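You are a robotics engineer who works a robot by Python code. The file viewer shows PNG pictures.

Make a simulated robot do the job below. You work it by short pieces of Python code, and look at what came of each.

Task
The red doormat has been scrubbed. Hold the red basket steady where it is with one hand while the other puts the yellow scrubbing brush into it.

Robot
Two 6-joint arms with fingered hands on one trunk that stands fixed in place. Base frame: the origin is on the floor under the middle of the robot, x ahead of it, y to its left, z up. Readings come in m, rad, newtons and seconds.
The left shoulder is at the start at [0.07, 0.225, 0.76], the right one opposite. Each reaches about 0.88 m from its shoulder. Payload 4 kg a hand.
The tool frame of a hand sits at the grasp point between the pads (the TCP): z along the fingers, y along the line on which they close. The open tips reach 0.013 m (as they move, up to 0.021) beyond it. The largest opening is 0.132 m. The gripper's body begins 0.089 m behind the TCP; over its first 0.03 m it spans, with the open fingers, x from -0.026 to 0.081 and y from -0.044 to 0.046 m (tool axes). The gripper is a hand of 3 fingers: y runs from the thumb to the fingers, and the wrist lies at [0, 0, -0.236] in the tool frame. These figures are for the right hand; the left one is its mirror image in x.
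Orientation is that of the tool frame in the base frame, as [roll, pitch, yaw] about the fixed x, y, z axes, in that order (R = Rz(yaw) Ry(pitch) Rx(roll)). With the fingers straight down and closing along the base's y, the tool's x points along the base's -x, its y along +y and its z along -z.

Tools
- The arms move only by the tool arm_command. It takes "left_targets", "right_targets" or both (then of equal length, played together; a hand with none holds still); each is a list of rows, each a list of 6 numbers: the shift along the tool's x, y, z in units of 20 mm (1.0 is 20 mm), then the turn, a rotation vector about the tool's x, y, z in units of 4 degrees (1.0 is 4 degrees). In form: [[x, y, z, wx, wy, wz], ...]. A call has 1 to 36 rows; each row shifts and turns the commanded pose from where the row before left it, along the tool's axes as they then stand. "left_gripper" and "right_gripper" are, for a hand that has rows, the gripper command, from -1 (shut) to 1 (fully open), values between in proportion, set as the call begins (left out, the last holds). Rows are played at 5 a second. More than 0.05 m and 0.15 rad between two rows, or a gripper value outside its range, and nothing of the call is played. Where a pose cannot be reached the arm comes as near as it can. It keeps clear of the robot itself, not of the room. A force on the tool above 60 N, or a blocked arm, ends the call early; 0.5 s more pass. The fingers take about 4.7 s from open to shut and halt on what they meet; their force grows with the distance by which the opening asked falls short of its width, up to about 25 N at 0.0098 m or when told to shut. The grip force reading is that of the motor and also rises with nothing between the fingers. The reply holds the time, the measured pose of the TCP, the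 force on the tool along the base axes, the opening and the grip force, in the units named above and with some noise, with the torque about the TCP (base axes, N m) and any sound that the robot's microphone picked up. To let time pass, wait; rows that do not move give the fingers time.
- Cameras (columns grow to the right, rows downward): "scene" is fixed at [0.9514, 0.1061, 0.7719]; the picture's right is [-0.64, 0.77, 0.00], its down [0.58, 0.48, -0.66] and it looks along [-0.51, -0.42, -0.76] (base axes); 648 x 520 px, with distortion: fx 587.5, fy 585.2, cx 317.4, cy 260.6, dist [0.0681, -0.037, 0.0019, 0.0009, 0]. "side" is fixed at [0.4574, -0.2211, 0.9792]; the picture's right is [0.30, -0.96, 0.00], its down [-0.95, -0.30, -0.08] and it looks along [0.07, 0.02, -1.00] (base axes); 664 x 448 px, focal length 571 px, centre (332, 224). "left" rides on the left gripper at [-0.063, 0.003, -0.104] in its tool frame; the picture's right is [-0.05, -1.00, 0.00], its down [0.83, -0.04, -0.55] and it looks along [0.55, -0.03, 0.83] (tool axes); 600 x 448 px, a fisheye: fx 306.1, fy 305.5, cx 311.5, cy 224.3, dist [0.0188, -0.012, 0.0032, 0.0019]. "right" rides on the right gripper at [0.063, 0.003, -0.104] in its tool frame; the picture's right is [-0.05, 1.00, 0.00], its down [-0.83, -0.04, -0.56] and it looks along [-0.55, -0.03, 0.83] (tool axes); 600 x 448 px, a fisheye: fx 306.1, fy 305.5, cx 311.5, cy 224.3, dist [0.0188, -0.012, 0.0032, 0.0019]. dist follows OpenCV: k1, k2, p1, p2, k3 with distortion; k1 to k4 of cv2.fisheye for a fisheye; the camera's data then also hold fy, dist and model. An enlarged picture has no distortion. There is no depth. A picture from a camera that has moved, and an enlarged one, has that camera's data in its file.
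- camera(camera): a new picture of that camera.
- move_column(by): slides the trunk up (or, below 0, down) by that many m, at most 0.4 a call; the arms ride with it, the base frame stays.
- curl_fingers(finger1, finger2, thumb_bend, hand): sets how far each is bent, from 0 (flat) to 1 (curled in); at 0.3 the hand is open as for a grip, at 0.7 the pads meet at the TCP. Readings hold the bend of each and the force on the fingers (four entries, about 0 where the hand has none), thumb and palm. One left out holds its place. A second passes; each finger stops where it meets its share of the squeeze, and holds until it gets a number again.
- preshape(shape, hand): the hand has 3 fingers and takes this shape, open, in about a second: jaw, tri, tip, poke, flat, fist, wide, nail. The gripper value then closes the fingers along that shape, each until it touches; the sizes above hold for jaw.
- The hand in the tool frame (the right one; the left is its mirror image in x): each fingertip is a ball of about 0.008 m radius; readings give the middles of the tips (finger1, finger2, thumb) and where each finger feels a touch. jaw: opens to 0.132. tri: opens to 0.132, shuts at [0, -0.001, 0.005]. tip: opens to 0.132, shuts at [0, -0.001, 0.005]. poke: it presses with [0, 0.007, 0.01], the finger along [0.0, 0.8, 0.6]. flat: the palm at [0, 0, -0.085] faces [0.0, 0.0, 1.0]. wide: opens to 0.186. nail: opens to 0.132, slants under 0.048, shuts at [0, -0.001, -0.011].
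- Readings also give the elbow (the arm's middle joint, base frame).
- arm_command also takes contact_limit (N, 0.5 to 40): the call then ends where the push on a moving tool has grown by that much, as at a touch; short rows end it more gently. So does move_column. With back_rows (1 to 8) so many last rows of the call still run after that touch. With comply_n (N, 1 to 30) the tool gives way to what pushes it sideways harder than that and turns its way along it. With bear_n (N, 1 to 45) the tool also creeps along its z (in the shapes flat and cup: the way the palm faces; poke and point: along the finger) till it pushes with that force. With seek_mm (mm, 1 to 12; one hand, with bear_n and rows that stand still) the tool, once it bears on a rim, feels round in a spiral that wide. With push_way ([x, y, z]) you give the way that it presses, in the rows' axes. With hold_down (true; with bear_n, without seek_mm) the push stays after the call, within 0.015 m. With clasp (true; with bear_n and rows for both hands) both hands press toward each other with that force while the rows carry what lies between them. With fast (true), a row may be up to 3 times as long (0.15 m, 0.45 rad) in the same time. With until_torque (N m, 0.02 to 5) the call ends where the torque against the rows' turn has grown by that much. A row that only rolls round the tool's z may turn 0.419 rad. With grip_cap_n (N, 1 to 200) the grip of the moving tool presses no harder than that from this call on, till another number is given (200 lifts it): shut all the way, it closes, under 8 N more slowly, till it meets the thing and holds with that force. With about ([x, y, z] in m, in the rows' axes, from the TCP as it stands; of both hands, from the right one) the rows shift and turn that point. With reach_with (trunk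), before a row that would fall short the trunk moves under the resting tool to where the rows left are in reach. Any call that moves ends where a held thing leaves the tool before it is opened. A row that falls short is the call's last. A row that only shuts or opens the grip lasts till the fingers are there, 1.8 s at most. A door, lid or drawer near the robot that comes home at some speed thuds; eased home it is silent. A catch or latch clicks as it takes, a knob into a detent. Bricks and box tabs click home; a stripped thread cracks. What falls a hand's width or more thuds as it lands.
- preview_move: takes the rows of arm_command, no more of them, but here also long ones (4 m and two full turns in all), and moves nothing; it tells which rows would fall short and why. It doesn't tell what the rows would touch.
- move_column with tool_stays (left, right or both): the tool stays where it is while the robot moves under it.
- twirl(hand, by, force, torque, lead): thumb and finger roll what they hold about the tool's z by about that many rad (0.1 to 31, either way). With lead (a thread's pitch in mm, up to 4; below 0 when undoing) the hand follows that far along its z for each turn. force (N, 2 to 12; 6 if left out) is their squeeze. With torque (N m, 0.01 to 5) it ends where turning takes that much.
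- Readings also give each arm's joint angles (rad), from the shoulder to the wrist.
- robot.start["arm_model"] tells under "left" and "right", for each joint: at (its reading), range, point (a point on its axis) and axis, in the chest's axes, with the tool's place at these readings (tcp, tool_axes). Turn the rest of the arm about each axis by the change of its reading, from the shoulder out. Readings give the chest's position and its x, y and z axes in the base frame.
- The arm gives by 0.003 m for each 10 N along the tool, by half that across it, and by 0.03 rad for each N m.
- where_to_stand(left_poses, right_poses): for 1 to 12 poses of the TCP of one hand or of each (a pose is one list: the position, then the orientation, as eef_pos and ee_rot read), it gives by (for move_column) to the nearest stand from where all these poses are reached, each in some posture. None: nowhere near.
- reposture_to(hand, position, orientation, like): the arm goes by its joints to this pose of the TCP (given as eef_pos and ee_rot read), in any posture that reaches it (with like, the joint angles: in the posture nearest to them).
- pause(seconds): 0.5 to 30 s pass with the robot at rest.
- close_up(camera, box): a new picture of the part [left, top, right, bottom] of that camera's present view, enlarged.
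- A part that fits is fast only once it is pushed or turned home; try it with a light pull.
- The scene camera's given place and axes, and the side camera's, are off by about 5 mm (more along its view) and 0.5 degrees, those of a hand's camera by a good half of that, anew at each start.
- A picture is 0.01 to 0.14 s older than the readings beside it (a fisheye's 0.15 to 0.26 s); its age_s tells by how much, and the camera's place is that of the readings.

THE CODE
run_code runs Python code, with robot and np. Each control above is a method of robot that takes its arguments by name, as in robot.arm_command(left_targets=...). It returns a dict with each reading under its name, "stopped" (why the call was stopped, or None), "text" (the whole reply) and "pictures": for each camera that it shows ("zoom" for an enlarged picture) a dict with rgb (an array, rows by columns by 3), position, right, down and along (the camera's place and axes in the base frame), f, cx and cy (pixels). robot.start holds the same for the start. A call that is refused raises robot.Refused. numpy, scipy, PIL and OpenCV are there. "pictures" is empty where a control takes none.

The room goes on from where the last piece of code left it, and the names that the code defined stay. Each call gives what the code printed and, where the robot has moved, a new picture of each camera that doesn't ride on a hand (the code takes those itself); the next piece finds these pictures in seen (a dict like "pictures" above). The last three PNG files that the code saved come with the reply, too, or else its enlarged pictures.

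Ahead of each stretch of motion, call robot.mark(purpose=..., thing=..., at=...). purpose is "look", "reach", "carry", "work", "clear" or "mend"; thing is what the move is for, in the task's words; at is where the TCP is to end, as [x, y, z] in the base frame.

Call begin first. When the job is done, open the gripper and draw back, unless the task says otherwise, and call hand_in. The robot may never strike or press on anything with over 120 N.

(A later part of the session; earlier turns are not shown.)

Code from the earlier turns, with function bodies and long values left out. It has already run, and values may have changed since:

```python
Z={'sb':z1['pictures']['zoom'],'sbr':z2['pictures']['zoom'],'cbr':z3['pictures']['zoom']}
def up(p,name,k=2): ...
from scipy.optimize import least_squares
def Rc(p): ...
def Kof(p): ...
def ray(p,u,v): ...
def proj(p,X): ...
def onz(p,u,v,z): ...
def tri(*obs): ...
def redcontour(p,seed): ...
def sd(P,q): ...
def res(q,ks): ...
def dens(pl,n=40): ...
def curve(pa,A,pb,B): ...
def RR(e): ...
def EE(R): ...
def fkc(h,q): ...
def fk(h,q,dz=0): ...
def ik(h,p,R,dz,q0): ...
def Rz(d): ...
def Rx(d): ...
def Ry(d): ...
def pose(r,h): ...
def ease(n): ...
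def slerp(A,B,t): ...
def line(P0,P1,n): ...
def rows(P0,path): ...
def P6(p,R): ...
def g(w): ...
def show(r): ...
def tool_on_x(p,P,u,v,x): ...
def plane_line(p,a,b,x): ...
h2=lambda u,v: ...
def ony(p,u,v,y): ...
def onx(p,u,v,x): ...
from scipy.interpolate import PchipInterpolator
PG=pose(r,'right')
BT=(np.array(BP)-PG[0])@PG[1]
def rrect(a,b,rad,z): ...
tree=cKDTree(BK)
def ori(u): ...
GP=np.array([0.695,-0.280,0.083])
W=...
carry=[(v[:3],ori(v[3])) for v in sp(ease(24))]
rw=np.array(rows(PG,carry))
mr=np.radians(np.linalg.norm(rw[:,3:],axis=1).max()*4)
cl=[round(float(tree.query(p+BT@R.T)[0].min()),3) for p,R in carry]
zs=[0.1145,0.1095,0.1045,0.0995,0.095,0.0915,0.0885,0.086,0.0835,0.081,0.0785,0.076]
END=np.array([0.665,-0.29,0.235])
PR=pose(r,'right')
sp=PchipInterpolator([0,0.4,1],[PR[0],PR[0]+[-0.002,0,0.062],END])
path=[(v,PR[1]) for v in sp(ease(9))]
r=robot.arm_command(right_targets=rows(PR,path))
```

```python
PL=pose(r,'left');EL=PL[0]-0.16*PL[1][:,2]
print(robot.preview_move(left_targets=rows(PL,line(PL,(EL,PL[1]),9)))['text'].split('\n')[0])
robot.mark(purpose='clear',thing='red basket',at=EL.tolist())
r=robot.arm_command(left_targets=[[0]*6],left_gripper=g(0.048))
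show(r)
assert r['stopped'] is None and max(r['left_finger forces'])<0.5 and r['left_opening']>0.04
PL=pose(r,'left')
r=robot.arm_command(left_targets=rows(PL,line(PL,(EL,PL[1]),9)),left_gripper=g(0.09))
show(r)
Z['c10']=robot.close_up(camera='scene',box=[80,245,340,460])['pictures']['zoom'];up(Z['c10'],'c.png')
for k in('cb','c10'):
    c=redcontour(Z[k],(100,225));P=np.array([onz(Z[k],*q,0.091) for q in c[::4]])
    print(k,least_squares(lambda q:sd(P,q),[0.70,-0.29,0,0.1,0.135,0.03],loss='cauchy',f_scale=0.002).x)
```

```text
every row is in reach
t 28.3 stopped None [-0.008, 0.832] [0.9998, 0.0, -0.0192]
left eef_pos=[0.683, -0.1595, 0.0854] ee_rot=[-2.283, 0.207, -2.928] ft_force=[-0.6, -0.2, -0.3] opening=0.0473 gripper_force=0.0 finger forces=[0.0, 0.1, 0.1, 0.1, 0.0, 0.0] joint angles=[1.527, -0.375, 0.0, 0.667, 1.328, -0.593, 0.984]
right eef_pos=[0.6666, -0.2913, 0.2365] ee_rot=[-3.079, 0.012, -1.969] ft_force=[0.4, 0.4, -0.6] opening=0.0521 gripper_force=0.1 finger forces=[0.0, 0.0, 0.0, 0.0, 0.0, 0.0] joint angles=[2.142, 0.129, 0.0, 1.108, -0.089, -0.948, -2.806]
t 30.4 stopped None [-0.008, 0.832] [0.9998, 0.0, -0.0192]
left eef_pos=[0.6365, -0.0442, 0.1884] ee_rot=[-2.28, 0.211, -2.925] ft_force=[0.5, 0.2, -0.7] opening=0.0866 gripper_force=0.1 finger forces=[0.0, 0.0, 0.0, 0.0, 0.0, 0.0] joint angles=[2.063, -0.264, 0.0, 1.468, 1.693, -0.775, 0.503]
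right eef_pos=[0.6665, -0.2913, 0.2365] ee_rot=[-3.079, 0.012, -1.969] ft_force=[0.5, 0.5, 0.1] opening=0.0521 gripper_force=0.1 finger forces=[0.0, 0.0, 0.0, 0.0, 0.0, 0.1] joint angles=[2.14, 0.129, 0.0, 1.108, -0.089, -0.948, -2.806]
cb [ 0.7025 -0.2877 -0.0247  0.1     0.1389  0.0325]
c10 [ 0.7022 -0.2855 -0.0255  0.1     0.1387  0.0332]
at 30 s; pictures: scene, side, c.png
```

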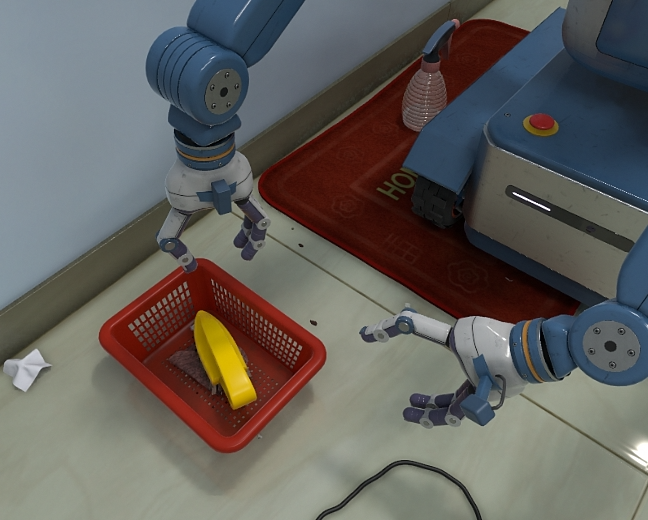

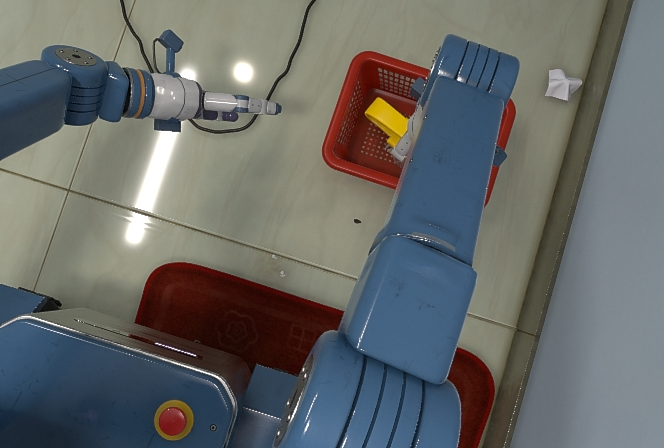

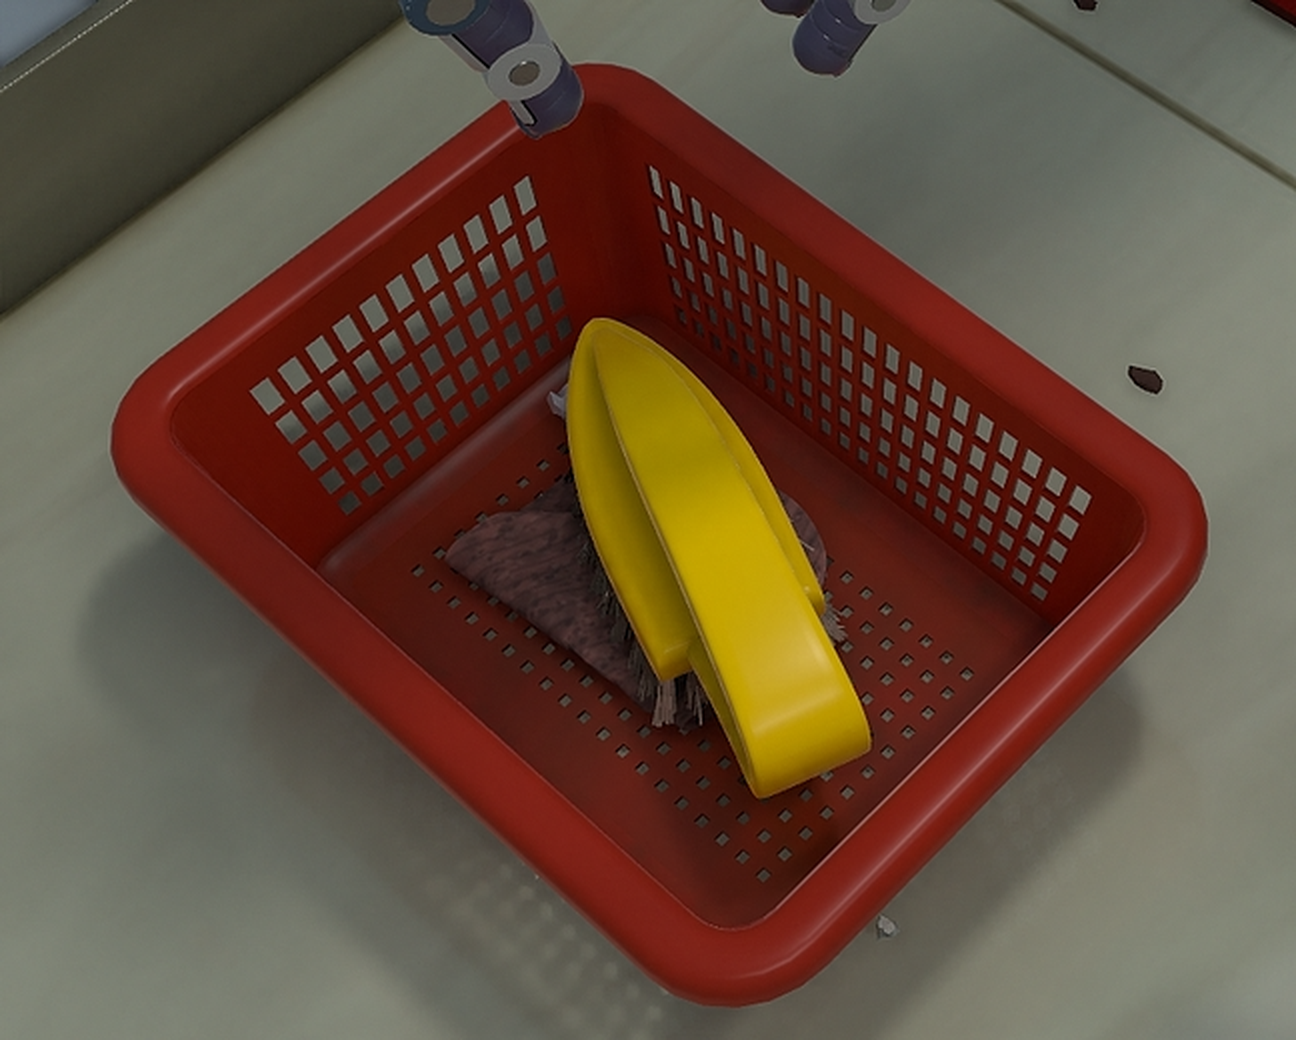

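Request:
hand_in()

```text
Handed in.
```

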